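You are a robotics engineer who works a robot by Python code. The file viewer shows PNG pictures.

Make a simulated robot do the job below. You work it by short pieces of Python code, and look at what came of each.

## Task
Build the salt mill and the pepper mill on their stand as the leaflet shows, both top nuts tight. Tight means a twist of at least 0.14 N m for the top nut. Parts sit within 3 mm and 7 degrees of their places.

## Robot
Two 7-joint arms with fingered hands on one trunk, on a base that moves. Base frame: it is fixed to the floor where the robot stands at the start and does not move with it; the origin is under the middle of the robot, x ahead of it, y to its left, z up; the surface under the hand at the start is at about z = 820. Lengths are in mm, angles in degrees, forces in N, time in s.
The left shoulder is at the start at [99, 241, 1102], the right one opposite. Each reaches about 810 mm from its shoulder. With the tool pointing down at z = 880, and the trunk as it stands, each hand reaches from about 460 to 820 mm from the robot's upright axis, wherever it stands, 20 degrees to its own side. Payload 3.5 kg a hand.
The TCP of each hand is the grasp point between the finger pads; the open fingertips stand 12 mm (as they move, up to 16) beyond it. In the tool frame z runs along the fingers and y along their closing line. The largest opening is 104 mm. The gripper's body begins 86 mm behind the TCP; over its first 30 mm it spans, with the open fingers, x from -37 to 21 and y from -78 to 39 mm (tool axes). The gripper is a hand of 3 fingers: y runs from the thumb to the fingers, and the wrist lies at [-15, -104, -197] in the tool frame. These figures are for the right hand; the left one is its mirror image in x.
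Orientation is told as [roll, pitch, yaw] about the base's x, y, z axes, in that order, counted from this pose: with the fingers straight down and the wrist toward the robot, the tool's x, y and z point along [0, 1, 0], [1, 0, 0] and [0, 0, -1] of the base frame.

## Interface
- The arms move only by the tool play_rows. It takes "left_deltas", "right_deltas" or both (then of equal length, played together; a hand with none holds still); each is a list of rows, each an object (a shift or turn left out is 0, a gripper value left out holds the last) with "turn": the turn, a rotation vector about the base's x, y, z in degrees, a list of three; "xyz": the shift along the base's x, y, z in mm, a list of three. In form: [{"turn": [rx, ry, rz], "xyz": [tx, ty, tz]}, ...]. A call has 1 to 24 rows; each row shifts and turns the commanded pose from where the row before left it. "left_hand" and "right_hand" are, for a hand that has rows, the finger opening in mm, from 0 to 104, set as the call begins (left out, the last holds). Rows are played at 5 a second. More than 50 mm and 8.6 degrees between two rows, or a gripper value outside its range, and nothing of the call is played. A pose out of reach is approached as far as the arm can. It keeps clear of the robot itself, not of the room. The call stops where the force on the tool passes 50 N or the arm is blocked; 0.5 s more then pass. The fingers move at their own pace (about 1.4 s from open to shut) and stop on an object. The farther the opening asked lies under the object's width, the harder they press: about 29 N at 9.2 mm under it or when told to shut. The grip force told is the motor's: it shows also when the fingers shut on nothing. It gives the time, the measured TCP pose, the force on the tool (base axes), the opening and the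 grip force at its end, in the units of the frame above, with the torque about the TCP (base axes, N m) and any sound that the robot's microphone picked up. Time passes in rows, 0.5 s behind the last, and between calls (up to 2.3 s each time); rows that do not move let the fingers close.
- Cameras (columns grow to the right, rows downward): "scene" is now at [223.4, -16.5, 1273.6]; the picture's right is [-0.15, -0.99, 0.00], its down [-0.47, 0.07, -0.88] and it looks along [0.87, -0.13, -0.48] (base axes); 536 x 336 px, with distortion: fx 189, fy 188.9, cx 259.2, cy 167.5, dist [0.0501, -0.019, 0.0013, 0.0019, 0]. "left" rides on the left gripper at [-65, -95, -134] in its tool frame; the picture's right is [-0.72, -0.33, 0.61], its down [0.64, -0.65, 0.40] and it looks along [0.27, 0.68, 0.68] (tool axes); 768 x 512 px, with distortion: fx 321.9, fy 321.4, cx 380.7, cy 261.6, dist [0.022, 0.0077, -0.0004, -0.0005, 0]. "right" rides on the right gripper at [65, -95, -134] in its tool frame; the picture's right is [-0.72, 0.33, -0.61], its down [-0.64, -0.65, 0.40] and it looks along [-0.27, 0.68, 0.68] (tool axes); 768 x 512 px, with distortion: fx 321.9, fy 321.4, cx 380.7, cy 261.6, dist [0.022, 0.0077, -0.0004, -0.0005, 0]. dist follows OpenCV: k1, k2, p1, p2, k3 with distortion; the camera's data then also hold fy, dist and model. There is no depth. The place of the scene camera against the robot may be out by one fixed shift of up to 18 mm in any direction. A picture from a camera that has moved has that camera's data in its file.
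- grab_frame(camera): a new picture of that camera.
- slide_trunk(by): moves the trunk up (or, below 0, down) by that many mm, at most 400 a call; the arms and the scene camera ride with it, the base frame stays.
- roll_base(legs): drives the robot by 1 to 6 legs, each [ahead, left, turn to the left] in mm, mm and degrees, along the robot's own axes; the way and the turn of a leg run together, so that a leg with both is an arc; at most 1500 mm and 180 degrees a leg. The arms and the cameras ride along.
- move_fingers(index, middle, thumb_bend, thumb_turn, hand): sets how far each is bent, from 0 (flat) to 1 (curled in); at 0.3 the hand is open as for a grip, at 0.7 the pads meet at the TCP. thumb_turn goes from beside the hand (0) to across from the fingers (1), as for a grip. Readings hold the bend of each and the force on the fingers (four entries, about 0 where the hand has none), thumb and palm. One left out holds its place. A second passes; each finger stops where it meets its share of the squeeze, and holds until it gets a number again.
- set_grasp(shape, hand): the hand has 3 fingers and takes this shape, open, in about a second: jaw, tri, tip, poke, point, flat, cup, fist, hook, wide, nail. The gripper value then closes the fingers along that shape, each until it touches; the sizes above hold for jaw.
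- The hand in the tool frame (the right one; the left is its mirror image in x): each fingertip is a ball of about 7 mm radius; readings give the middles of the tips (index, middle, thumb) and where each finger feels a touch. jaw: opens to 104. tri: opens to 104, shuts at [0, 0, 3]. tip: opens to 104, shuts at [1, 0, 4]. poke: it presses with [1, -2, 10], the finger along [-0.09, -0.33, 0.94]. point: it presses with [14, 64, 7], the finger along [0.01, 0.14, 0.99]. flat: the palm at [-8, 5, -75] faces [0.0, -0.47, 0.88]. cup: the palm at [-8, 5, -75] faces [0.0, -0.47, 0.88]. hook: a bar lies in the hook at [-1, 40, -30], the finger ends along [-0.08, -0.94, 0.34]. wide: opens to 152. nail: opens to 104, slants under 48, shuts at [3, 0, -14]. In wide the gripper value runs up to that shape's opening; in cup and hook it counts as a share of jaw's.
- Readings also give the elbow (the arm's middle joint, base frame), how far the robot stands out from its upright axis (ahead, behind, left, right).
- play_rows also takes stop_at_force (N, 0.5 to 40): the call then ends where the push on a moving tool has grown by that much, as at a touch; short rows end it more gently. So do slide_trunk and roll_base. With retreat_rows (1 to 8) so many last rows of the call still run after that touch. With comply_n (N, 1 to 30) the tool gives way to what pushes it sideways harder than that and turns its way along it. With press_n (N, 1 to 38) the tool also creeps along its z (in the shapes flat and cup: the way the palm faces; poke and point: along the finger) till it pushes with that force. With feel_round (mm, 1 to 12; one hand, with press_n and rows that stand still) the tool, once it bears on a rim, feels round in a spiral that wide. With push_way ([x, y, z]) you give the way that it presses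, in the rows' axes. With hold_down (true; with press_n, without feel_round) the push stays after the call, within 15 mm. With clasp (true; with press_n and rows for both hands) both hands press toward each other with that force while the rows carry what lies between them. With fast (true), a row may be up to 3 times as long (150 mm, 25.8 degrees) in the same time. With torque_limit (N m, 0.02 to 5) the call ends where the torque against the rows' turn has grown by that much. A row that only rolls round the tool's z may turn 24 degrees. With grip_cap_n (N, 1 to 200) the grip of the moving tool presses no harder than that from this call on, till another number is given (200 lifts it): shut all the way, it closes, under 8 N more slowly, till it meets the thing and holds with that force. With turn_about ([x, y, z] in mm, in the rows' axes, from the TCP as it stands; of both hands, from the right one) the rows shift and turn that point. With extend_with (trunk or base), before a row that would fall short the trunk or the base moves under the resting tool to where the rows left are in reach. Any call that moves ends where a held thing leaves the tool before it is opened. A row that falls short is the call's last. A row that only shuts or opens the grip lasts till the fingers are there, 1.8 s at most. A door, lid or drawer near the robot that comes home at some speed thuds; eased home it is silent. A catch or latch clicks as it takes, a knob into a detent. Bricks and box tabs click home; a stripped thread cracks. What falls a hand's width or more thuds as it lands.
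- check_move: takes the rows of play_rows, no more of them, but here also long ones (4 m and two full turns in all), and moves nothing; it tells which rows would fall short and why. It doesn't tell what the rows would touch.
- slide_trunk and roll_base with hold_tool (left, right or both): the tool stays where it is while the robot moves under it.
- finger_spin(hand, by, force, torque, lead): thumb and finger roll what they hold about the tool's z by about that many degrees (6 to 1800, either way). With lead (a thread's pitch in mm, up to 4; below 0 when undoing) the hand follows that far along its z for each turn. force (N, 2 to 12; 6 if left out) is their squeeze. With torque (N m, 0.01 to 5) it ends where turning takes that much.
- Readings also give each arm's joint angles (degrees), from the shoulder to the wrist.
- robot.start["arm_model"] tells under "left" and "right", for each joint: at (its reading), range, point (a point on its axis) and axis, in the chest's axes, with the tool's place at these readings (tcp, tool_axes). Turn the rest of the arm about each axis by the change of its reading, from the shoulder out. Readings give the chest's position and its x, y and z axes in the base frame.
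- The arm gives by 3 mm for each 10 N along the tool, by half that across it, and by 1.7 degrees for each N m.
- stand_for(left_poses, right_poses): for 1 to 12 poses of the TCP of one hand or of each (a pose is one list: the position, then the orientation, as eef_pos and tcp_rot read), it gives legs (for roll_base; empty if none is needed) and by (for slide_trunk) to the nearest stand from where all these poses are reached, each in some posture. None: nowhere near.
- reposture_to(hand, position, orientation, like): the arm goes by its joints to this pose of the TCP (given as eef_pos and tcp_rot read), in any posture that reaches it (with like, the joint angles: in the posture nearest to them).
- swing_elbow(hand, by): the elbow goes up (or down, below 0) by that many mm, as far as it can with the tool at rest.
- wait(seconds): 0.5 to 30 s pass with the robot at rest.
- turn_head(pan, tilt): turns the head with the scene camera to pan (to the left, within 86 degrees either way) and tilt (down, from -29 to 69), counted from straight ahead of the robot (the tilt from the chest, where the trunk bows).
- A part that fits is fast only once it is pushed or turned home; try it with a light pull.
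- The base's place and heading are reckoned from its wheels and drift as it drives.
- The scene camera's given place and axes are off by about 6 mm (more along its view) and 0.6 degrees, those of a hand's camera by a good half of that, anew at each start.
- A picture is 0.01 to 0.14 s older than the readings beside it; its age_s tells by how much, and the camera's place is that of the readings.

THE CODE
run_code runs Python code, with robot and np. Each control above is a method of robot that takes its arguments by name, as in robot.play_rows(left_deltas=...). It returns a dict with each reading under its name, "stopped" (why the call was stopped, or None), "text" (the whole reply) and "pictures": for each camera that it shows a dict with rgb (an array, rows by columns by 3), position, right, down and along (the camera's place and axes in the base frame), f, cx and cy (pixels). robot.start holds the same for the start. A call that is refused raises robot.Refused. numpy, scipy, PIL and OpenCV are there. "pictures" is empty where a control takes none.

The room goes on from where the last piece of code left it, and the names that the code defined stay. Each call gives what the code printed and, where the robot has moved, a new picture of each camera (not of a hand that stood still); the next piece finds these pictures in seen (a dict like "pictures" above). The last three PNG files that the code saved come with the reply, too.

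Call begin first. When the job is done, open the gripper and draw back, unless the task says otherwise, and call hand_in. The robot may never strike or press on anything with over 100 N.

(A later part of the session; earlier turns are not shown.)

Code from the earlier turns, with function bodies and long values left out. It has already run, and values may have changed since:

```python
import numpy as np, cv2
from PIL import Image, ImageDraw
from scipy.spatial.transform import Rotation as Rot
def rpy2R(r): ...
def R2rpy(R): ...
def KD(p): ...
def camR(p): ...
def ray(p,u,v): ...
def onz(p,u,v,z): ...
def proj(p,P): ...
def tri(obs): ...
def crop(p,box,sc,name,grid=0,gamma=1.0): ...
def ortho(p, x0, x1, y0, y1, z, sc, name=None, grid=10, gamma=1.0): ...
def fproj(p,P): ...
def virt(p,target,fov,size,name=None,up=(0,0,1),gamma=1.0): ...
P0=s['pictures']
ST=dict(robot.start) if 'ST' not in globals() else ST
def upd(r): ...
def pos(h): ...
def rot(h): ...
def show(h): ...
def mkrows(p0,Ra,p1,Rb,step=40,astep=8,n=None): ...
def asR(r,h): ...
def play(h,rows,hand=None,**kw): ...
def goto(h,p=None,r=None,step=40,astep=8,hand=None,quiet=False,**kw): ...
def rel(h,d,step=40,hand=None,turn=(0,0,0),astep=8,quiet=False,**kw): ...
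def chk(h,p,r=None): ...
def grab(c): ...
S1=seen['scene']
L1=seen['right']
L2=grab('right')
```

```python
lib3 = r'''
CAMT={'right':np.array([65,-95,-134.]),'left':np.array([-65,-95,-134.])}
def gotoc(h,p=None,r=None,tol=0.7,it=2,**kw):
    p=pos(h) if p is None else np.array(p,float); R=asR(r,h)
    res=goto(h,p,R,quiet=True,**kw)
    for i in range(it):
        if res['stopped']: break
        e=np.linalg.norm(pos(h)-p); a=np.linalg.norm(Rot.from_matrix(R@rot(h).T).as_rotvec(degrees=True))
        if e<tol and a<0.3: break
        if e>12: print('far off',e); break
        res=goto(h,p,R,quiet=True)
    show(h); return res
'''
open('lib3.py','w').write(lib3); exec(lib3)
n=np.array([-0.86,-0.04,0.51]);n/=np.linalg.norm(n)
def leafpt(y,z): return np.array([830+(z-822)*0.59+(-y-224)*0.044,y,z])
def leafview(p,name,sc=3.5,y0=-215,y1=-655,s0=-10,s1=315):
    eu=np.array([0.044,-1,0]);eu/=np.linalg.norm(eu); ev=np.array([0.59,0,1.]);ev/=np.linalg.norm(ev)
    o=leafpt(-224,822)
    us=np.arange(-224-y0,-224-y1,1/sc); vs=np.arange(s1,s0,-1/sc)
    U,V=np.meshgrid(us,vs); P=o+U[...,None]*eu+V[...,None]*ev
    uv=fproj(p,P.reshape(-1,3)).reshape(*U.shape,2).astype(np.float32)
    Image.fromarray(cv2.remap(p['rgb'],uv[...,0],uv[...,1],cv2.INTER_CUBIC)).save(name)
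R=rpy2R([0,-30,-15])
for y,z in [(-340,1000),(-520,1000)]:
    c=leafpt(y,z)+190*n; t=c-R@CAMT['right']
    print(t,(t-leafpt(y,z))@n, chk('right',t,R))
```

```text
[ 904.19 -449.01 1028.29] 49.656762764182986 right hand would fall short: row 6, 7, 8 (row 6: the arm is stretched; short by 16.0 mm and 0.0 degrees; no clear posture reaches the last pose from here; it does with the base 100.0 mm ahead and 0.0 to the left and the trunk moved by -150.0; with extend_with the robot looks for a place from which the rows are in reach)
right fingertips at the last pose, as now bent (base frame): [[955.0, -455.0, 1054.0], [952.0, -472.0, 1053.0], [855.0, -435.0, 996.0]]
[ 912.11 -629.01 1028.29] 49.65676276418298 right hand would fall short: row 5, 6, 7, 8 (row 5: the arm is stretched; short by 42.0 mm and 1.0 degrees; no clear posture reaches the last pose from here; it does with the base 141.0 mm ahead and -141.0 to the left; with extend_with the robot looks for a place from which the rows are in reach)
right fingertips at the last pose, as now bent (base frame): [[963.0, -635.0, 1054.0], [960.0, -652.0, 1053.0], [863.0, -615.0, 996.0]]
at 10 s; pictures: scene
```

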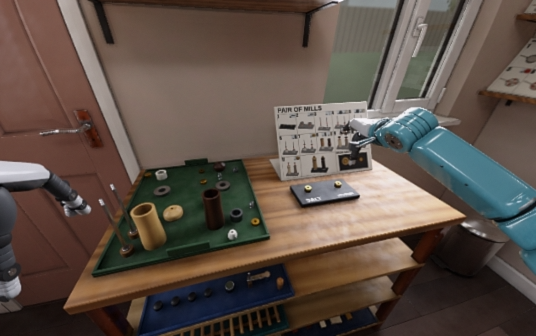

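```python
goto('right',[660,-400,1010],[0,-30,-15],hand=0)
r=upd(robot.slide_trunk(by=60)); show('left');show('right'); print(ST['chest position'],ST['chest axes'])
r=upd(robot.roll_base(legs=[[130,-100,0]])); print(ST['robot x, y, heading']); show('left');show('right')
```

```text
right t 10.7 pos [661.0, -401.0, 1008.3] rot [0.5, -30.2, -14.9] F [0.1, -0.4, -0.7] T [0.01, 0.03, -0.03] w 80.0 gf 0.1 J [66.8, 60.5, -37.9, 105.8, 28.2, -66.4, 50.2]
left t 12.4 pos [427.0, 205.4, 1118.3] rot [-0.1, 0.1, 0.0] F [-0.1, 0.1, 0.3] T [-0.02, 0.01, 0.01] w 103.7 gf 0.0 J [92.8, 47.8, -45.2, 132.1, 74.5, -114.8, 69.7]
right t 12.4 pos [660.0, -398.4, 1066.9] rot [0.5, -29.7, -15.1] F [-0.2, 0.8, -0.3] T [0.0, -0.02, -0.01] w 28.6 gf 0.1 J [55.5, 45.0, -19.3, 100.5, 21.3, -71.8, 34.3]
[57.7, 1.2, 1166.9] [[0.9868, 0.0, -0.1619], [0.0, 1.0, 0.0], [0.1619, 0.0, 0.9868]]
[134.8, -104.5, -0.3]
left t 14.8 pos [560.1, 99.3, 1119.8] rot [0.0, -0.1, -0.3] F [0.0, 0.8, 0.1] T [-0.02, 0.03, -0.01] w 103.7 gf 0.1 J [92.9, 47.8, -45.2, 132.1, 74.6, -114.9, 69.7]
right t 14.8 pos [791.6, -506.0, 1070.2] rot [0.5, -30.0, -15.4] F [0.4, -0.3, 0.6] T [0.02, 0.03, -0.01] w 0.0 gf 29.0 J [55.8, 45.0, -19.3, 100.6, 21.3, -71.9, 34.3]
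at 15 s; pictures: scene, right, left
```

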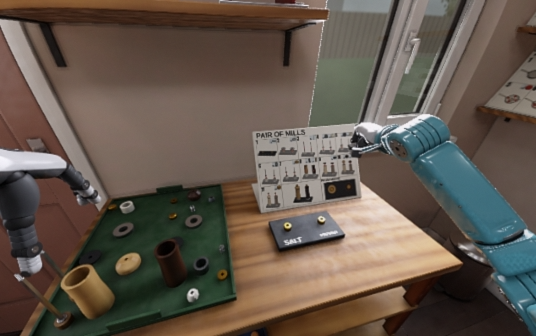

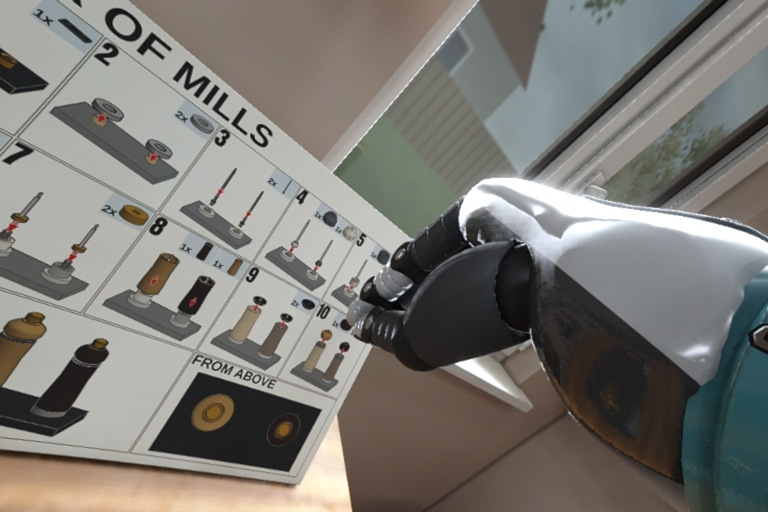

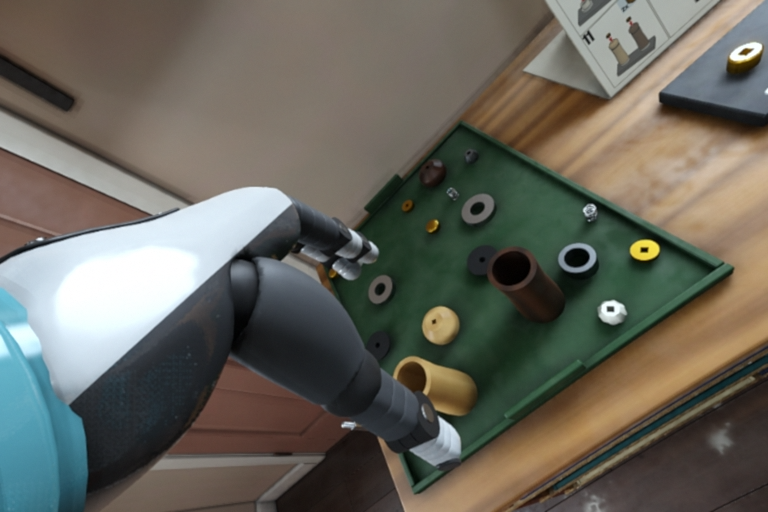

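```python
R=rpy2R([0,-30,-15])
for i,(y,z) in enumerate([(-350,1000),(-545,1000)]):
    c=leafpt(y,z)+205*n; t=c-R@CAMT['right']
    print(t,(t-leafpt(y,z))@n, chk('right',t,R))
    goto('right',t,R,step=30); robot.wait(seconds=0.5); p=grab('right')
    if i==0: L3=p; leafview(p,'a.png',5,-215,-500,70,300)
    else: L4=p; leafview(p,'b.png',5,-400,-665,70,300)
```

```text
[ 891.74 -459.61 1035.93] 64.65676276418293 every row is in reach
right fingertips at the last pose, as now bent (base frame): [[897.0, -454.0, 1033.0], [890.0, -468.0, 1034.0], [891.0, -459.0, 1034.0]]
right t 16.1 pos [889.0, -458.9, 1038.4] rot [-0.1, -29.5, -15.2] F [0.1, -0.3, -0.2] T [0.02, 0.01, 0.01] w 0.0 gf 29.2 J [67.8, 28.4, -27.9, 73.1, 10.7, -60.4, 32.3]
[ 900.32 -654.61 1035.93] 64.65676276418303 every row is in reach
right fingertips at the last pose, as now bent (base frame): [[909.0, -650.0, 1031.0], [901.0, -664.0, 1031.0], [902.0, -655.0, 1032.0]]
right t 18.4 pos [900.9, -656.4, 1035.1] rot [0.0, -30.2, -14.7] F [0.5, 0.7, 1.1] T [0.02, 0.03, 0.01] w 0.0 gf 28.4 J [82.9, 35.3, -23.1, 30.2, 41.9, -35.6, -9.9]
at 19 s; pictures: scene, right, a.png, b.png
```

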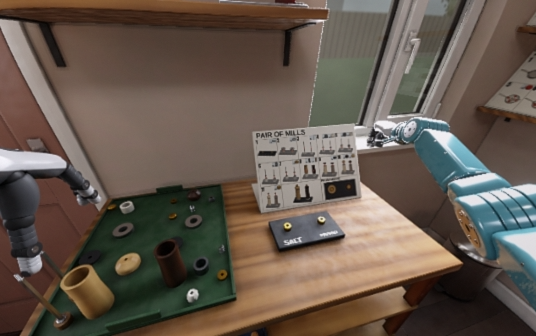

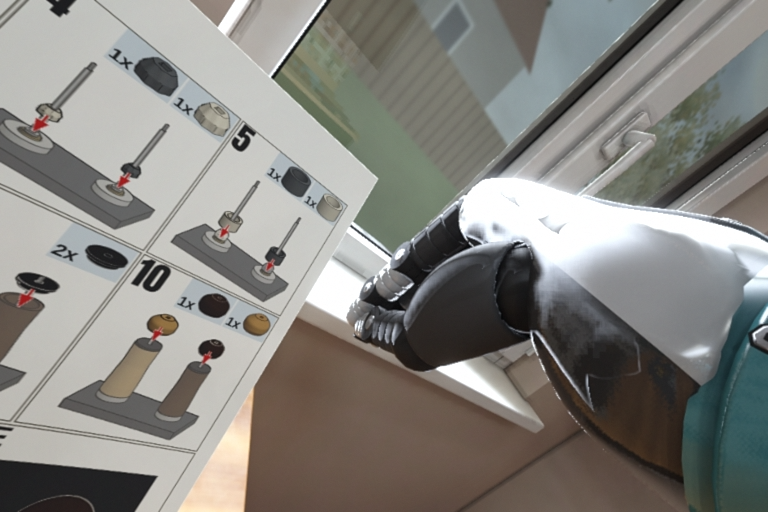

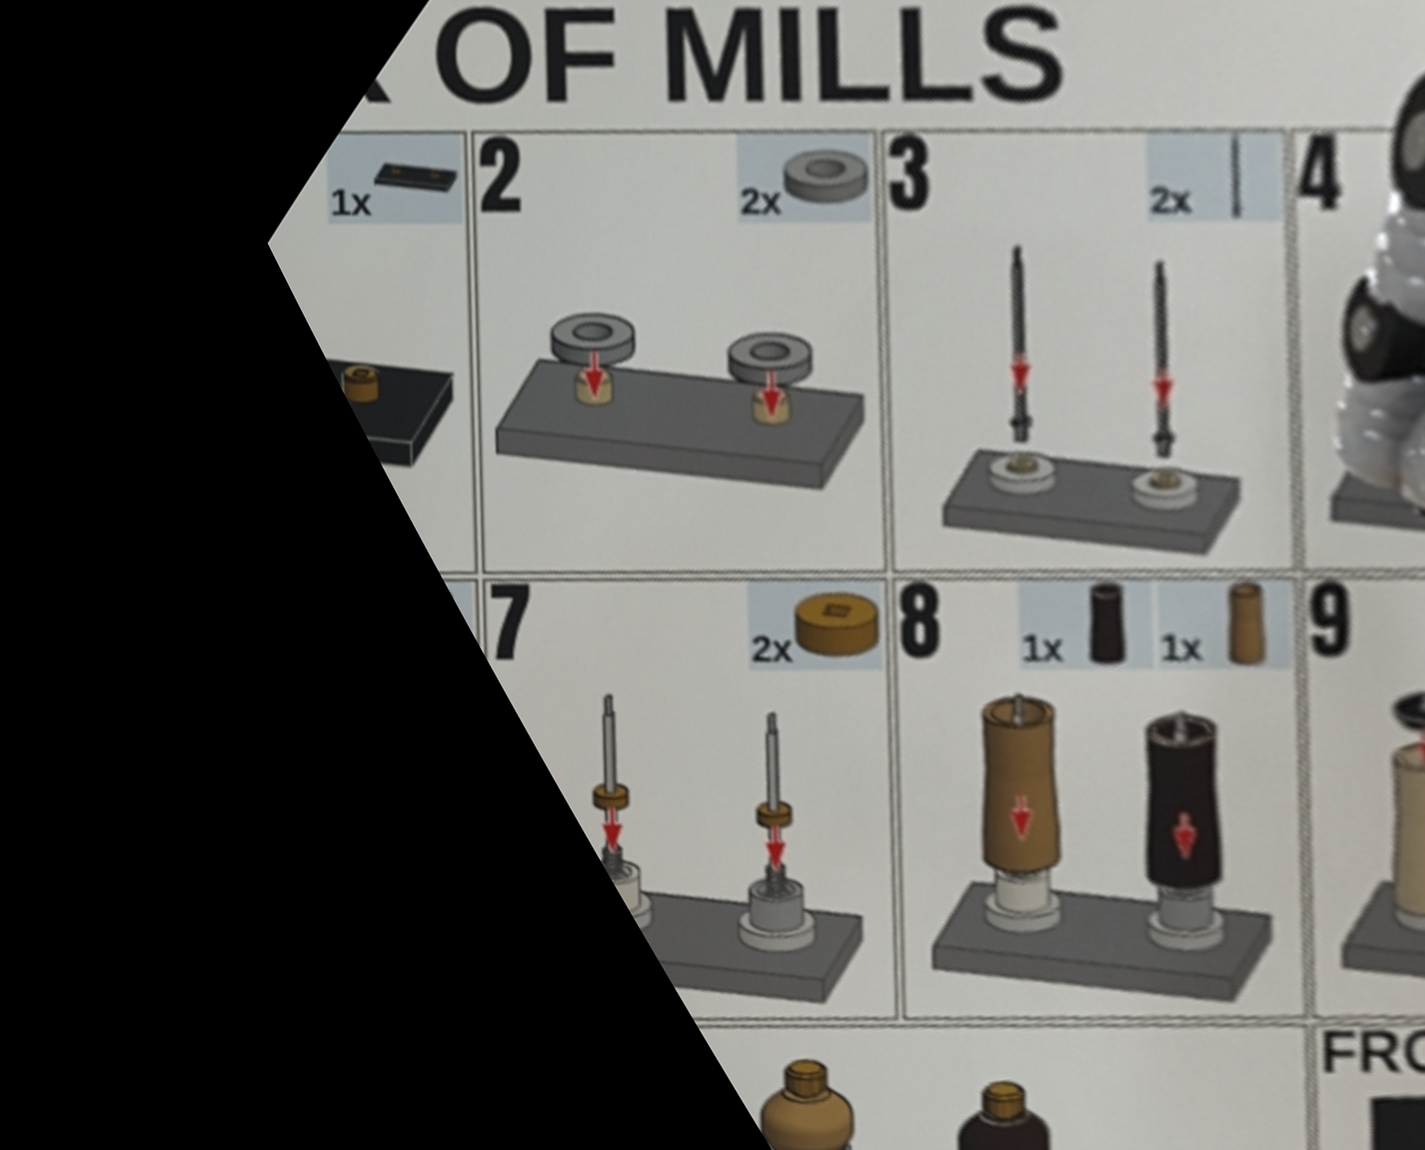

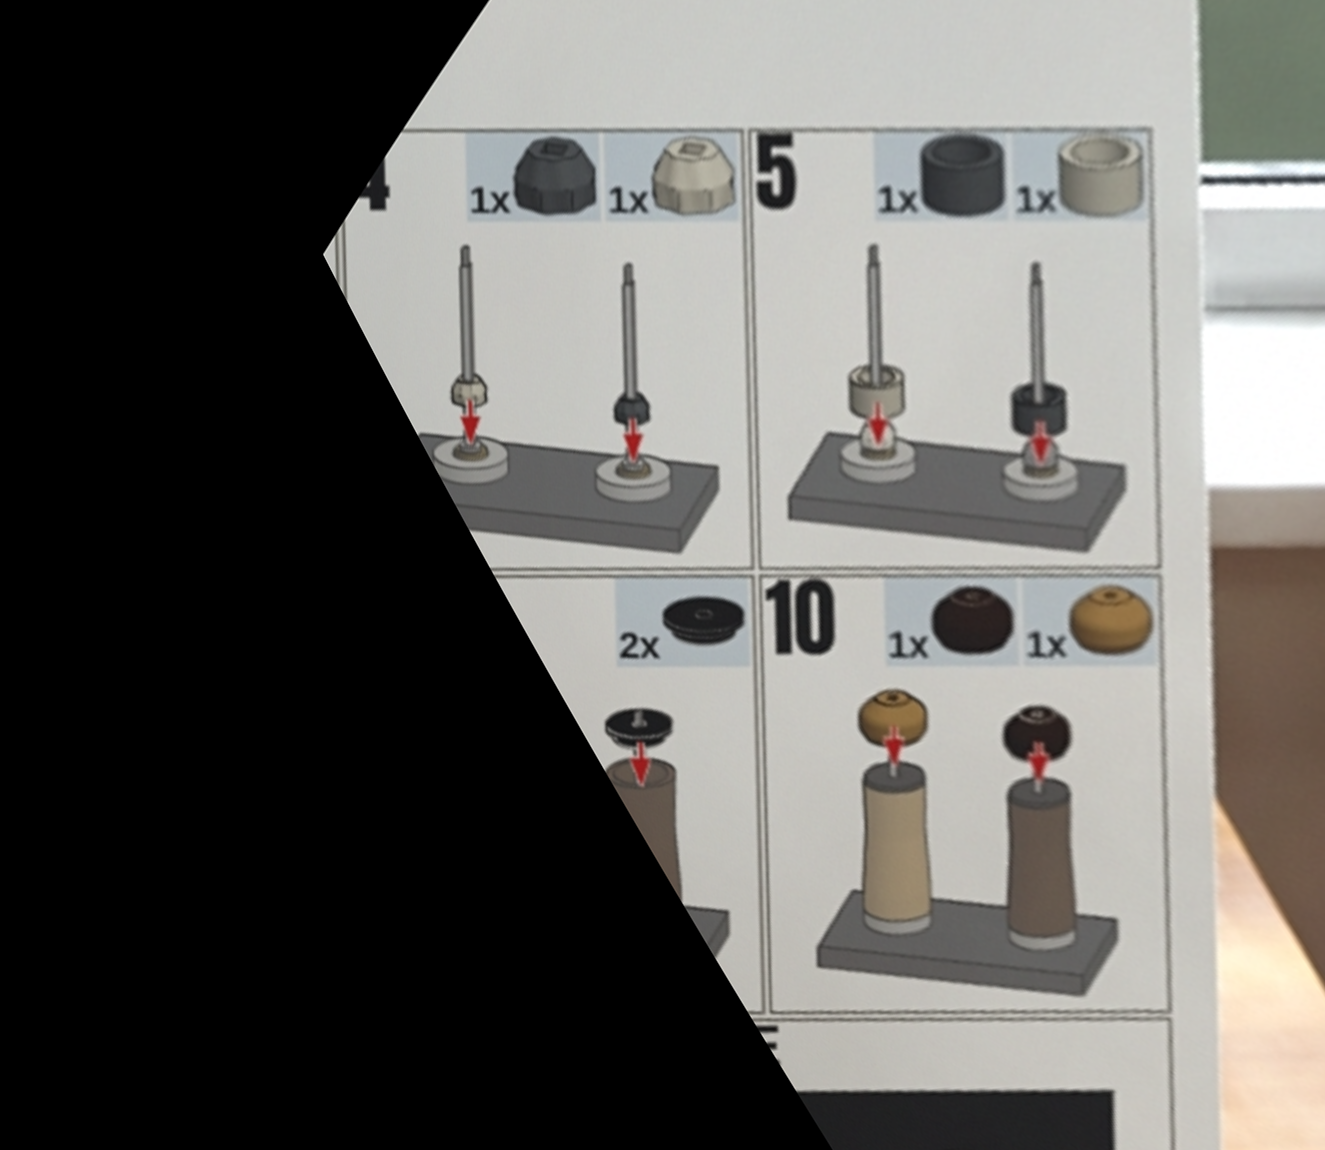

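```python
VIEWS=[]
def snap(h,tag=''):
    upd(robot.wait(seconds=0.5))
    r=robot.grab_frame(camera=h); upd(r); p=dict(r['pictures'][h])
    p['tcp']=pos(h); p['R']=rot(h); p['h']=h; p['tag']=tag; p['base']=list(ST['robot x, y, heading']); p['t']=ST['t']
    VIEWS.append(p); return p
goto('right',[760,-520,1040],[0,-15,-10])
r=upd(robot.slide_trunk(by=60))
goto('right',[760,-400,980],[0,0,0],hand=104)
p=snap('right'); print(p['R'].T@(p['position']-p['tcp']), p['R'].T@camR(p))
r=robot.grab_frame(camera='right'); print(r['text'])
```

```text
right t 20.3 pos [764.1, -522.1, 1039.1] rot [0.0, -15.6, -10.3] F [-0.4, 0.5, 0.0] T [-0.03, 0.0, -0.01] w 0.0 gf 28.9 J [59.2, 51.0, -22.5, 95.2, 39.2, -76.9, 26.9]
right t 23.1 pos [760.5, -399.3, 982.0] rot [0.1, -0.1, 0.1] F [-0.2, -0.1, -0.1] T [-0.02, -0.02, 0.02] w 98.3 gf 0.1 J [55.6, 31.2, -27.4, 83.7, 33.9, -82.0, 19.4]
[  64.9   -95.95 -135.65] [[-0.72 -0.64 -0.27]
 [ 0.33 -0.65  0.68]
 [-0.61  0.41  0.68]]
taken
at 24 s; pictures: scene, right, left
```

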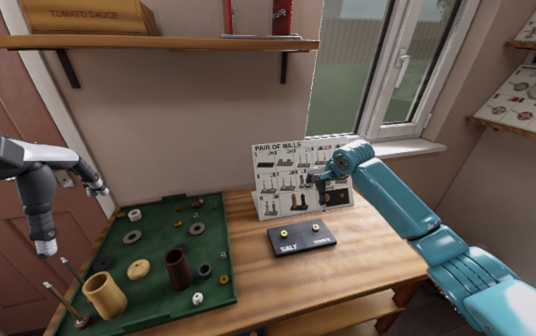

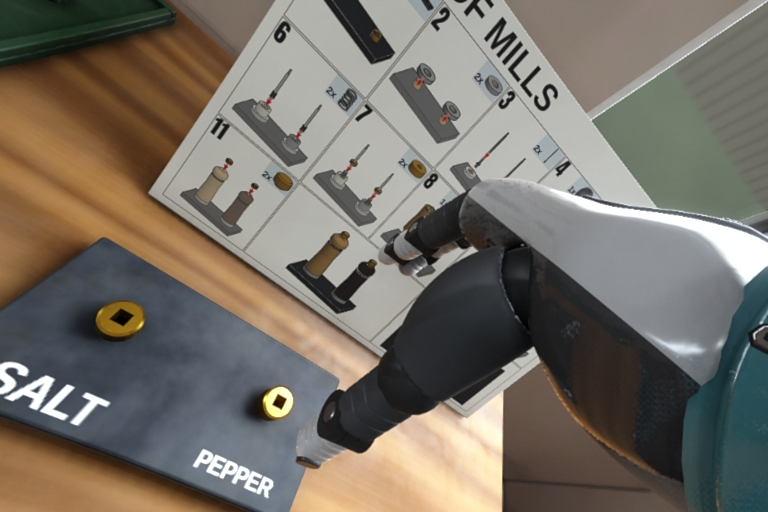

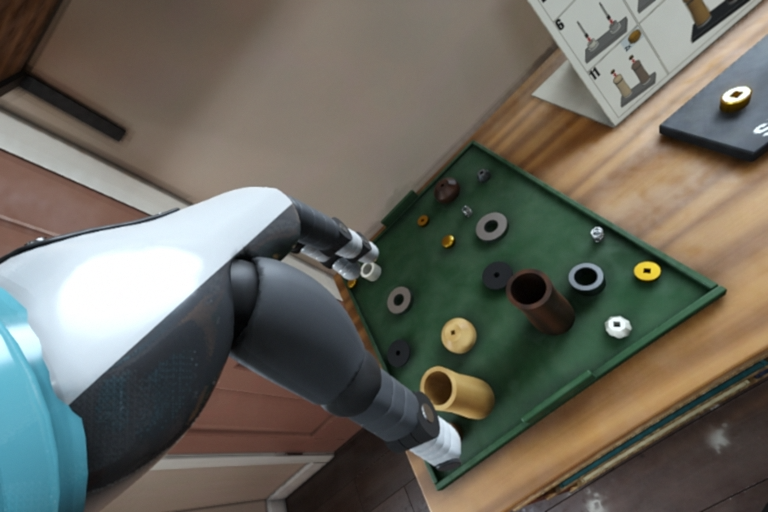

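```python
poses=[([740,-420,930],[0,0,0]),([730,-440,930],[0,0,-30]),([740,-380,940],[0,0,30]),([730,-400,950],[15,-15,10]),([720,-440,960],[-15,-15,-10]),
([700,-400,990],[0,12,0]),([720,-330,940],[0,-10,-25]),([700,-480,960],[0,-10,25]),([700,-400,930],[0,-25,0]),([730,-360,1000],[15,5,-15])]
for P,r_ in poses:
    c=chk('right',P,r_)
    if not c.startswith('every'): print(c); continue
    goto('right',P,r_,quiet=True); p=snap('right','cal')
    print(p['tcp'],ST['right_tcp_rot'],p['R'].T@(p['position']-p['tcp']), ST['right_joint angles'])
ims=[cv2.resize(v['rgb'],(384,256),interpolation=cv2.INTER_AREA) for v in VIEWS]
while len(ims)%4: ims.append(ims[0]*0)
Image.fromarray(np.vstack([np.hstack(ims[i:i+4]) for i in range(0,len(ims),4)])).save('a.png')
```

```text
[ 739.7 -421.4  933.6] [0.1, -0.1, 0.1] [  66.    -96.35 -132.35] [47.0, 34.7, -25.7, 86.4, 34.1, -75.9, 18.9]
[ 727.9 -438.5  928.3] [0.2, 0.2, -29.9] [  64.99  -95.48 -133.34] [45.4, 30.1, -25.3, 89.7, 14.0, -89.3, 47.4]
[ 739.4 -380.7  939.5] [-0.4, -0.2, 29.9] [  64.36  -94.64 -134.58] [51.6, 34.0, -27.5, 79.8, 53.7, -73.5, -12.8]
[ 730.6 -399.8  950.3] [14.8, -14.7, 10.0] [  64.1   -94.91 -133.5 ] [34.2, 37.8, -12.7, 91.8, 54.9, -58.6, 3.5]
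[ 720.8 -440.   958.5] [-14.8, -15.1, -9.8] [  64.32  -95.96 -135.37] [37.5, 33.5, -25.7, 104.7, 2.9, -82.0, 32.1]
[ 695.9 -399.7  989.2] [0.0, 12.1, -0.1] [  64.29  -94.9  -133.47] [53.1, 28.8, -19.4, 90.4, 34.0, -102.0, 17.5]
[ 720.6 -329.8  941.6] [0.3, -10.1, -25.2] [  67.42  -94.78 -134.97] [41.5, 18.5, -31.0, 100.3, -4.1, -92.5, 51.2]
[ 702.2 -480.3  961.1] [-0.3, -9.7, 25.0] [  65.37  -94.2  -132.81] [36.4, 50.4, -15.0, 89.9, 66.7, -62.7, -16.5]
[ 700.2 -399.7  927.1] [0.0, -25.3, 0.0] [  64.3   -94.48 -135.91] [17.7, 33.0, -12.3, 111.7, 12.3, -54.6, 26.4]
[ 730.5 -358.1 1000. ] [14.9, 4.9, -15.1] [  65.05  -94.78 -135.37] [49.3, 22.2, -13.6, 93.4, 27.0, -95.2, 35.8]
at 43 s; pictures: scene, right, a.png
```

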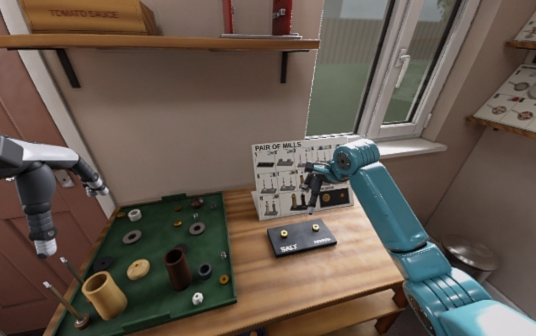

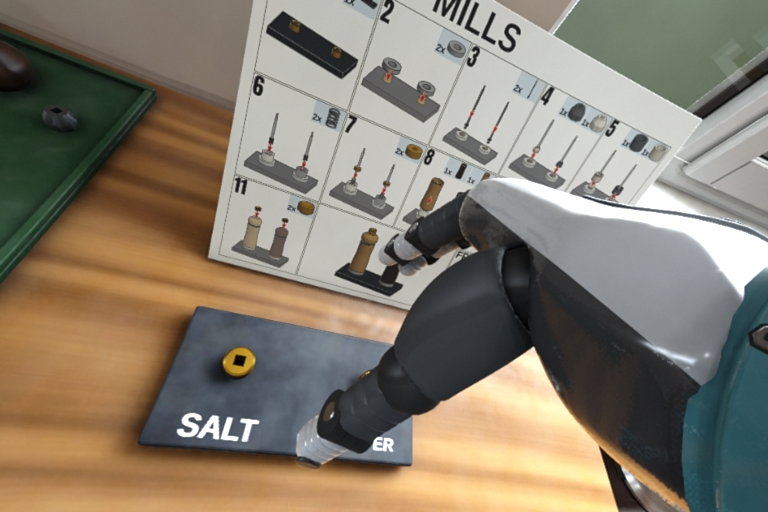

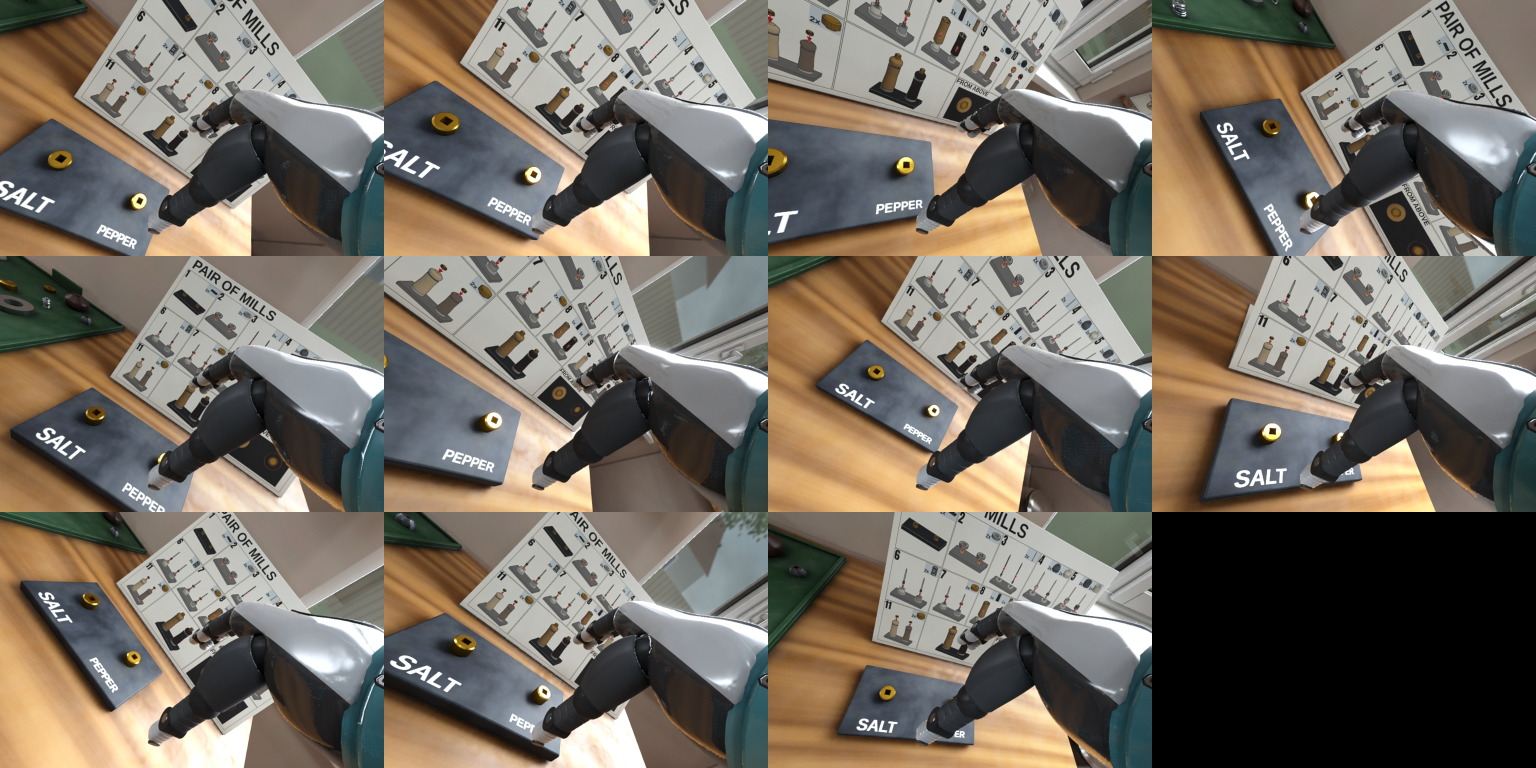

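```python
lib4 = r'''
from scipy.optimize import least_squares
from scipy.sparse import lil_matrix
def gray(p):
    if 'g' not in p: p['g']=cv2.cvtColor(p['rgb'],cv2.COLOR_RGB2GRAY).astype(np.float32)
    return p['g']
def withpose(p,o,Rc):
    gray(p); q=dict(p); q['position']=np.array(o,float); q['right'],q['down'],q['along']=Rc[:,0],Rc[:,1],Rc[:,2]; return q
def handmask(h):
    m=np.full((512,768),255,np.uint8)
    poly=np.array([[768,215],[600,185],[480,168],[440,195],[370,240],[340,310],[345,360],[285,430],[290,480],[340,475],[450,410],[530,365],[560,430],[670,512],[768,512]])
    if h=='left': poly=np.c_[761-poly[:,0],poly[:,1]+5]; poly[0,0]=0; poly[-1,0]=0
    cv2.fillPoly(m,[poly.astype(np.int32)],0); m[:3]=0;m[-3:]=0;m[:,:3]=0;m[:,-3:]=0; return m
HM={h:handmask(h) for h in('left','right')}
class Plane:
    def __init__(s,o,eu,ev,u0,u1,v0,v1,sc):
        s.o=np.array(o,float);s.eu=np.array(eu,float);s.ev=np.array(ev,float);s.u0,s.u1,s.v0,s.v1,s.sc=u0,u1,v0,v1,sc
        s.W=int((u1-u0)*sc);s.H=int((v1-v0)*sc)
    def P(s,c,r): return s.o+(s.u0+np.asarray(c)/s.sc)[...,None]*s.eu+(s.v1-np.asarray(r)/s.sc)[...,None]*s.ev
    def rect(s,p):
        C,Rr=np.meshgrid(np.arange(s.W),np.arange(s.H)); uv=fproj(p,s.P(C,Rr).reshape(-1,3)).reshape(s.H,s.W,2).astype(np.float32)
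        g=cv2.remap(gray(p),uv[...,0],uv[...,1],cv2.INTER_CUBIC); m=cv2.remap(HM[p['h']],uv[...,0],uv[...,1],cv2.INTER_NEAREST)
        du=np.gradient(uv,axis=1);dv=np.gradient(uv,axis=0); res=np.sqrt(np.abs(du[...,0]*dv[...,1]-du[...,1]*dv[...,0]))*s.sc
        return g,m,res
def subpix(r):
    _,mx,_,(x,y)=cv2.minMaxLoc(r)
    if x<1 or y<1 or x>r.shape[1]-2 or y>r.shape[0]-2: return None
    a=r[y-1:y+2,x-1:x+2].astype(float)
    g=np.array([a[1,2]-a[1,0],a[2,1]-a[0,1]])/2
    hxy=(a[2,2]+a[0,0]-a[0,2]-a[2,0])/4
    Hh=np.array([[a[1,2]+a[1,0]-2*a[1,1],hxy],[hxy,a[2,1]+a[0,1]-2*a[1,1]]])
    if np.linalg.det(Hh)<=1e-9: return None
    d=-np.linalg.solve(Hh,g)
    if abs(d).max()>1: return None
    return x+d[0],y+d[1],mx
def matchpts(ref,refm,g,m,pts,hw=14,sr=14,thr=0.8):
    out={}
    H,W=g.shape
    for i,(c,r) in enumerate(pts):
        c=int(c);r=int(r)
        if c<hw+sr or r<hw+sr or c>=W-hw-sr or r>=H-hw-sr: continue
        if refm[r-hw:r+hw+1,c-hw:c+hw+1].min()==0 or m[r-hw:r+hw+1,c-hw:c+hw+1].min()==0: continue
        t=cv2.matchTemplate(g[r-hw-sr:r+hw+sr+1,c-hw-sr:c+hw+sr+1],ref[r-hw:r+hw+1,c-hw:c+hw+1],cv2.TM_CCOEFF_NORMED)
        q=subpix(t)
        if q and q[2]>thr: out[i]=(c+q[0]-sr,r+q[1]-sr,q[2])
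    return out
'''
open('lib4.py','w').write(lib4); exec(lib4)
eu=np.array([0.044,-1,0]);eu/=np.linalg.norm(eu); ev=np.array([0.59,0.026,1.]);ev-=eu*(ev@eu);ev/=np.linalg.norm(ev)
LP=Plane(leafpt(-224,822),eu,ev,-20,440,-20,320,2)
SP=Plane([660,-240,839],eu,np.cross([0,0,1],eu),-20,240,-20,140,2)
CAL=[v for v in VIEWS]
def buildobs(views,planes,sr=14):
    obs=[];X=[];pid=[]
    for k,pl in enumerate(planes):
        RS=[pl.rect(v) for v in views]
        taken=np.zeros((pl.H,pl.W),np.uint8)
        order=np.argsort([-(r[1]>0).sum() for r in RS])
        for j in order:
            g,m,res=RS[j]
            mm=cv2.erode(m,np.ones((31,31),np.uint8)); mm[taken>0]=0
            b=int(22*pl.sc); mm[:b]=0;mm[-b:]=0;mm[:,:b]=0;mm[:,-b:]=0
            if k==1: mm[:int(95*pl.sc)]=0
            pts=cv2.goodFeaturesToTrack(g,200,0.03,16 if k==0 else 9,mask=mm,blockSize=7)
            if pts is None: continue
            pts=pts[:,0].astype(int)
            ms=[matchpts(g,m,RS[i][0],RS[i][1],pts,sr=sr) if i!=j else {a:(c,r,1) for a,(c,r) in enumerate(pts)} for i in range(len(views))]
            for a,(c,r) in enumerate(pts):
                o=[(i,ms[i][a]) for i in range(len(views)) if a in ms[i]]
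                if len(o)<3: continue
                cv2.circle(taken,(int(c),int(r)),16 if k==0 else 9,1,-1)
                for i,q in o: obs.append((i,len(X),*fproj(views[i],pl.P(q[0],q[1])[None])[0]))
                X.append(pl.P(c,r));pid.append(k)
    return np.array(obs),np.array(X),np.array(pid)
import time; t0=time.time()
obs,X,pid=buildobs(CAL,[LP,SP]); print(len(obs),len(X),np.bincount(pid),np.bincount(obs[:,0].astype(int)),time.time()-t0)
def pj(c,p):
    x=c[:,0]/c[:,2];y=c[:,1]/c[:,2];k1,k2,p1,p2,k3=p['dist']; r2=x*x+y*y; f=1+k1*r2+k2*r2*r2
    return np.stack([p['f']*(x*f+2*p1*x*y+p2*(r2+2*x*x))+p['cx'],p['fy']*(y*f+p1*(r2+2*y*y)+2*p2*x*y)+p['cy']],-1)
def BA(views,obs,X,sp=1.0,sr=0.2,hs=('right',)):
    nv=len(views);vi=obs[:,0].astype(int);xi=obs[:,1].astype(int);nh=len(hs)
    O=np.array([v['position'] for v in views]);RC=np.array([camR(v) for v in views]); hi=np.array([hs.index(v['h']) for v in views])
    def unpack(z):
        he=z[:6*nh].reshape(nh,6);d=z[6*nh:6*nh+6*nv].reshape(nv,6);XX=z[6*nh+6*nv:].reshape(-1,3)
        o=O+np.einsum('nij,nj->ni',RC,he[hi,:3])+d[:,:3]
        Rr=Rot.from_rotvec(d[:,3:],degrees=True).as_matrix()@RC@Rot.from_rotvec(he[hi,3:],degrees=True).as_matrix()
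        return he,d,XX,o,Rr
    def f(z):
        he,d,XX,o,Rr=unpack(z)
        c=np.einsum('nji,nj->ni',Rr[vi],XX[xi]-o[vi])
        e=(pj(c,views[0])-obs[:,2:])/0.25
        e=e/np.sqrt(np.sqrt(1+(e**2).sum(1,keepdims=True)/4))
        return np.r_[e.ravel(),(d/np.array([sp]*3+[sr]*3)).ravel(),(he/np.array([4,4,4,.5,.5,.5])).ravel()]
    z=np.r_[np.zeros(6*nh+6*nv),X.ravel()]
    # gauss-newton with grouped finite differences
    from scipy.sparse import csr_matrix
    from scipy.sparse.linalg import spsolve
    from scipy.sparse import identity
    no=len(obs)
    for it in range(25):
        r0=f(z);rows=[];cols=[];vals=[]
        for k in range(6*nh):
            dz=z.copy();dz[k]+=1e-4;g=(f(dz)-r0)/1e-4;ii=np.nonzero(g)[0];rows+=[ii];cols+=[np.full(len(ii),k)];vals+=[g[ii]]
        for k in range(6):
            dz=z.copy();dz[6*nh+k:6*nh+6*nv:6]+=1e-4;g=(f(dz)-r0)/1e-4
            rows+=[np.arange(2*no+6*nv)];cols+=[6*nh+k+6*np.r_[np.repeat(vi,2),np.repeat(np.arange(nv),6)]];vals+=[g[:2*no+6*nv]]
        for k in range(3):
            dz=z.copy();dz[6*nh+6*nv+k::3]+=1e-4;g=(f(dz)-r0)/1e-4
            rows+=[np.arange(2*no)];cols+=[6*nh+6*nv+k+3*np.repeat(xi,2)];vals+=[g[:2*no]]
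        J=csr_matrix((np.concatenate(vals),(np.concatenate(rows),np.concatenate(cols))),shape=(len(r0),len(z)))
        st=spsolve((J.T@J+1e-4*identity(len(z))).tocsc(),-J.T@r0); a=1
        while (f(z+a*st)**2).sum()>(r0**2).sum() and a>1e-3: a/=2
        z=z+a*st
        if abs(a*st).max()<2e-3: break
    he,d,XX,o,Rr=unpack(z)
    c=np.einsum('nji,nj->ni',Rr[vi],XX[xi]-o[vi]); e=np.linalg.norm(pj(c,views[0])-obs[:,2:],axis=1)
    return he,d,XX,o,Rr,e
he,d,XX,o,Rr,e=BA(CAL,obs,X)
print('he',he,'\n',d,'\nmed',np.median(e),(e>1).mean(),time.time()-t0)
```

```text
2162 311 [264  47] [197 191 102 153 187 176 230 239 237 219 231] 4.696887969970703
he [[1.2  0.37 1.49 0.05 0.15 0.38]] 
 [[ 0.44  0.12 -0.37  0.    0.08  0.05]
 [ 1.45 -0.18  1.12  0.04 -0.01  0.03]
 [-0.43  0.23  0.27  0.04 -0.05  0.04]
 [-0.16  0.87 -0.06  0.02 -0.07  0.  ]
 [-0.84  0.79 -0.27  0.01  0.07 -0.07]
 [ 0.43 -0.   -0.45  0.03 -0.04 -0.01]
 [ 0.46  0.07  1.23 -0.08  0.05 -0.01]
 [-0.25 -1.16 -0.28 -0.03  0.01 -0.  ]
 [-0.58 -0.81  0.27  0.01  0.03  0.1 ]
 [ 0.3  -0.11 -0.67  0.06  0.02 -0.12]
 [-0.73  0.3  -0.73  0.05  0.04  0.05]] 
med 0.04757616318735475 0.05411655874190564 6.194111347198486
at 43 s; pictures: none, as the robot has not moved
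```

```python
for i,v in enumerate(CAL):
    print(v['R'].T@(o[i]-v['tcp']), Rot.from_matrix((v['R'].T@camR(v))@(CAL[0]['R'].T@camR(CAL[0])).T).as_rotvec(degrees=True),Rot.from_matrix((v['R'].T@Rr[i])@(CAL[0]['R'].T@Rr[0]).T).as_rotvec(degrees=True))
good=np.array([e[obs[:,1]==j].max()<0.6 for j in range(len(XX))])
for k in (0,1):
    A=XX[(pid==k)&good]; m=A.mean(0); u,sv,vt=np.linalg.svd(A-m,full_matrices=False); print(k,len(A),m,vt[2].round(4).tolist(),np.std((A-m)@vt[2]))
CV=[withpose(v,o[i],Rr[i]) for i,v in enumerate(CAL)]
ims=[]
for i in (0,1,4,7,9,10):
    ims.append(np.hstack([np.array(ortho(CV[i],718,752,-308,-274,853,8,grid=10)),np.array(ortho(CV[i],720,754,-428,-394,853,8,grid=10))]))
Image.fromarray(np.vstack([np.hstack(ims[i:i+2]) for i in (0,2,4)])).save('a.png')
```

```text
[  63.53  -94.34 -134.86] [0. 0. 0.] [0. 0. 0.]
[  64.32  -93.74 -133.04] [ 0.1  -0.04  0.01] [ 0.01 -0.    0.03]
[  63.48  -94.81 -133.18] [ 0.02 -0.08  0.1 ] [-0.08 -0.03  0.1 ]
[  63.69  -93.18 -134.1 ] [ 0.24 -0.01  0.21] [ 0.09 -0.03  0.25]
[  63.48  -94.48 -132.76] [-0.1  -0.04 -0.16] [-0.13 -0.05 -0.02]
[  63.03  -94.5  -134.44] [ 0.13 -0.12  0.02] [ 0.02 -0.09  0.1 ]
[  62.87  -93.54 -134.35] [0.02 0.05 0.04] [-0.01 -0.03  0.11]
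[  64.76  -93.4  -134.23] [ 0.12 -0.1   0.14] [ 0.04 -0.13  0.19]
[  63.37  -93.84 -132.8 ] [-0.15 -0.13  0.21] [-0.2  -0.09  0.16]
[  62.7   -93.32 -134.75] [ 0.12 -0.05 -0.08] [ 0.07 -0.05  0.1 ]
[  63.44  -94.33 -134.15] [ 0.04 -0.14  0.11] [ 0.02 -0.11  0.12]
0 237 [ 928.12 -376.22  978.03] [-0.865, -0.0386, 0.5002] 0.09694742525107365
1 46 [ 689.08 -349.32  841.1 ] [-0.0006, -0.0029, 1.0] 0.04950641007374818
at 43 s; pictures: a.png
```

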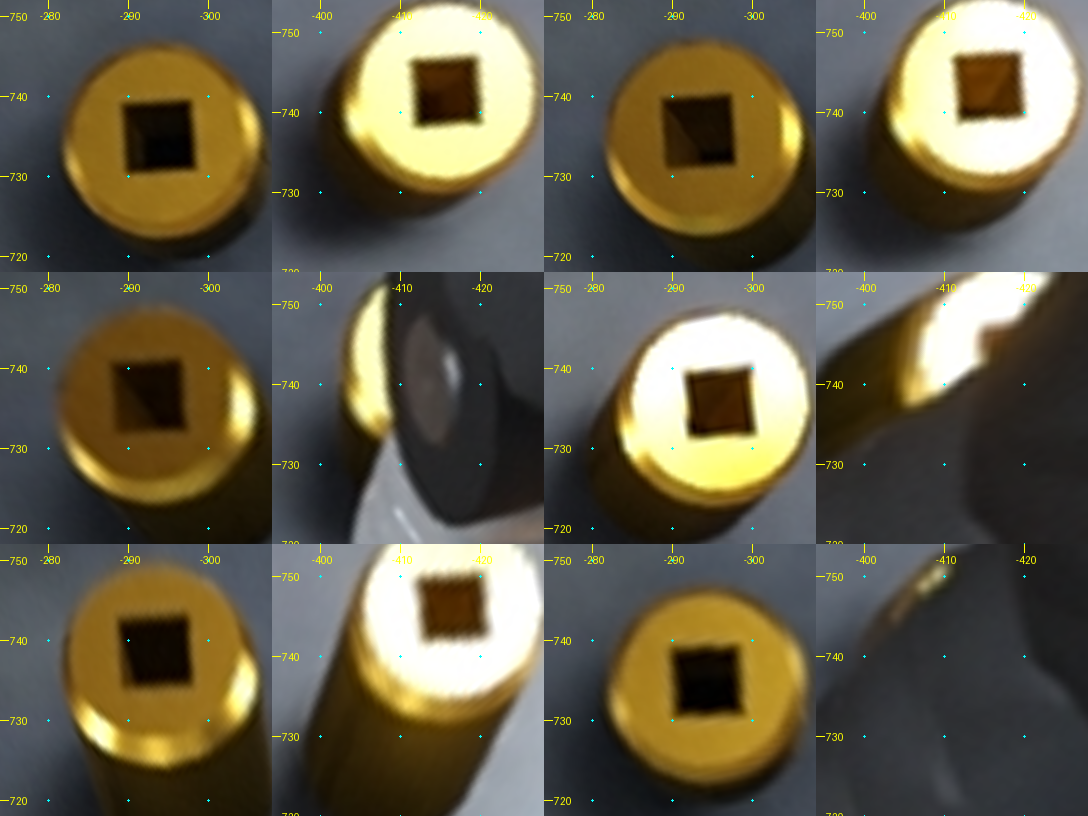

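```python
goto('right',[600,-560,1060],[0,0,-10])
goto('left',[600,-100,1080],[0,0,-20])
poses=[([700,-220,990],[0,0,-40]),([690,-200,960],[0,-10,-10]),([680,-220,960],[0,-15,-60]),([660,-200,980],[-15,-15,-30]),([680,-230,960],[15,-15,-35]),
([720,-200,1020],[0,5,-25]),([680,-250,950],[0,-25,-40]),([700,-230,970],[-10,-5,10])]
for P,r_ in poses:
    c=chk('left',P,r_)
    if not c.startswith('every'): print(c); continue
    goto('left',P,r_,quiet=True); p=snap('left','cal')
    print(p['tcp'],ST['left_tcp_rot'],p['R'].T@(p['position']-p['tcp']), ST['left_joint angles'])
def sheet(vs,name,n=4,w=384):
    ims=[cv2.resize(v['rgb'],(w,w*2//3),interpolation=cv2.INTER_AREA) for v in vs]
    while len(ims)%n: ims.append(ims[0]*0)
    Image.fromarray(np.vstack([np.hstack(ims[i:i+n]) for i in range(0,len(ims),n)])).save(name)
sheet([v for v in VIEWS if v['h']=='left'],'a.png')
```

```text
right t 45.1 pos [600.2, -560.8, 1060.1] rot [0.4, 0.0, -9.7] F [0.7, 0.4, -1.0] T [0.01, -0.04, 0.01] w 98.3 gf 0.0 J [29.8, 52.7, 11.4, 112.1, 49.1, -99.9, 17.9]
left t 46.8 pos [601.0, -103.4, 1083.4] rot [0.2, 0.2, -19.9] F [0.0, 0.1, -0.3] T [0.05, 0.03, -0.01] w 103.7 gf 0.1 J [91.4, 20.6, -73.6, 112.3, 56.5, -91.7, 66.1]
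[ 700.8 -219.1  990.2] [0.1, -0.4, -39.7] [ -66.14  -95.77 -134.29] [84.6, -0.9, -79.1, 66.9, 56.9, -62.1, 30.1]
[ 687.  -196.4  956. ] [0.0, -10.0, -10.3] [ -66.56  -93.11 -135.12] [78.9, 1.2, -85.6, 82.4, 27.1, -76.8, 75.2]
[ 680.7 -220.8  960.6] [-0.3, -14.9, -60.2] [ -65.37  -94.16 -133.99] [84.5, 10.7, -92.1, 77.4, 68.7, -32.2, 14.0]
[ 662.  -200.8  979.2] [-14.7, -14.9, -30.0] [ -65.21  -95.85 -136.25] [76.3, 16.9, -82.0, 95.5, 36.8, -50.0, 61.9]
[ 677.6 -230.1  962. ] [14.7, -15.2, -34.9] [ -64.26  -94.43 -135.09] [81.9, -0.7, -92.4, 84.3, 23.3, -68.3, 60.5]
[ 721.5 -200.6 1018.5] [0.0, 5.2, -25.0] [ -66.03  -94.48 -133.69] [93.5, -4.9, -84.5, 56.8, 64.6, -68.1, 40.0]
[ 678.3 -248.4  951.1] [0.2, -24.8, -40.2] [ -64.5   -94.55 -132.92] [76.3, 7.3, -91.5, 86.0, 16.1, -44.4, 66.4]
[ 700.4 -231.2  968.6] [-9.8, -5.3, 9.9] [ -66.06  -95.15 -134.83] [81.6, -9.1, -84.7, 67.6, 31.6, -80.6, 92.2]
at 62 s; pictures: scene, right, left, a.png
```

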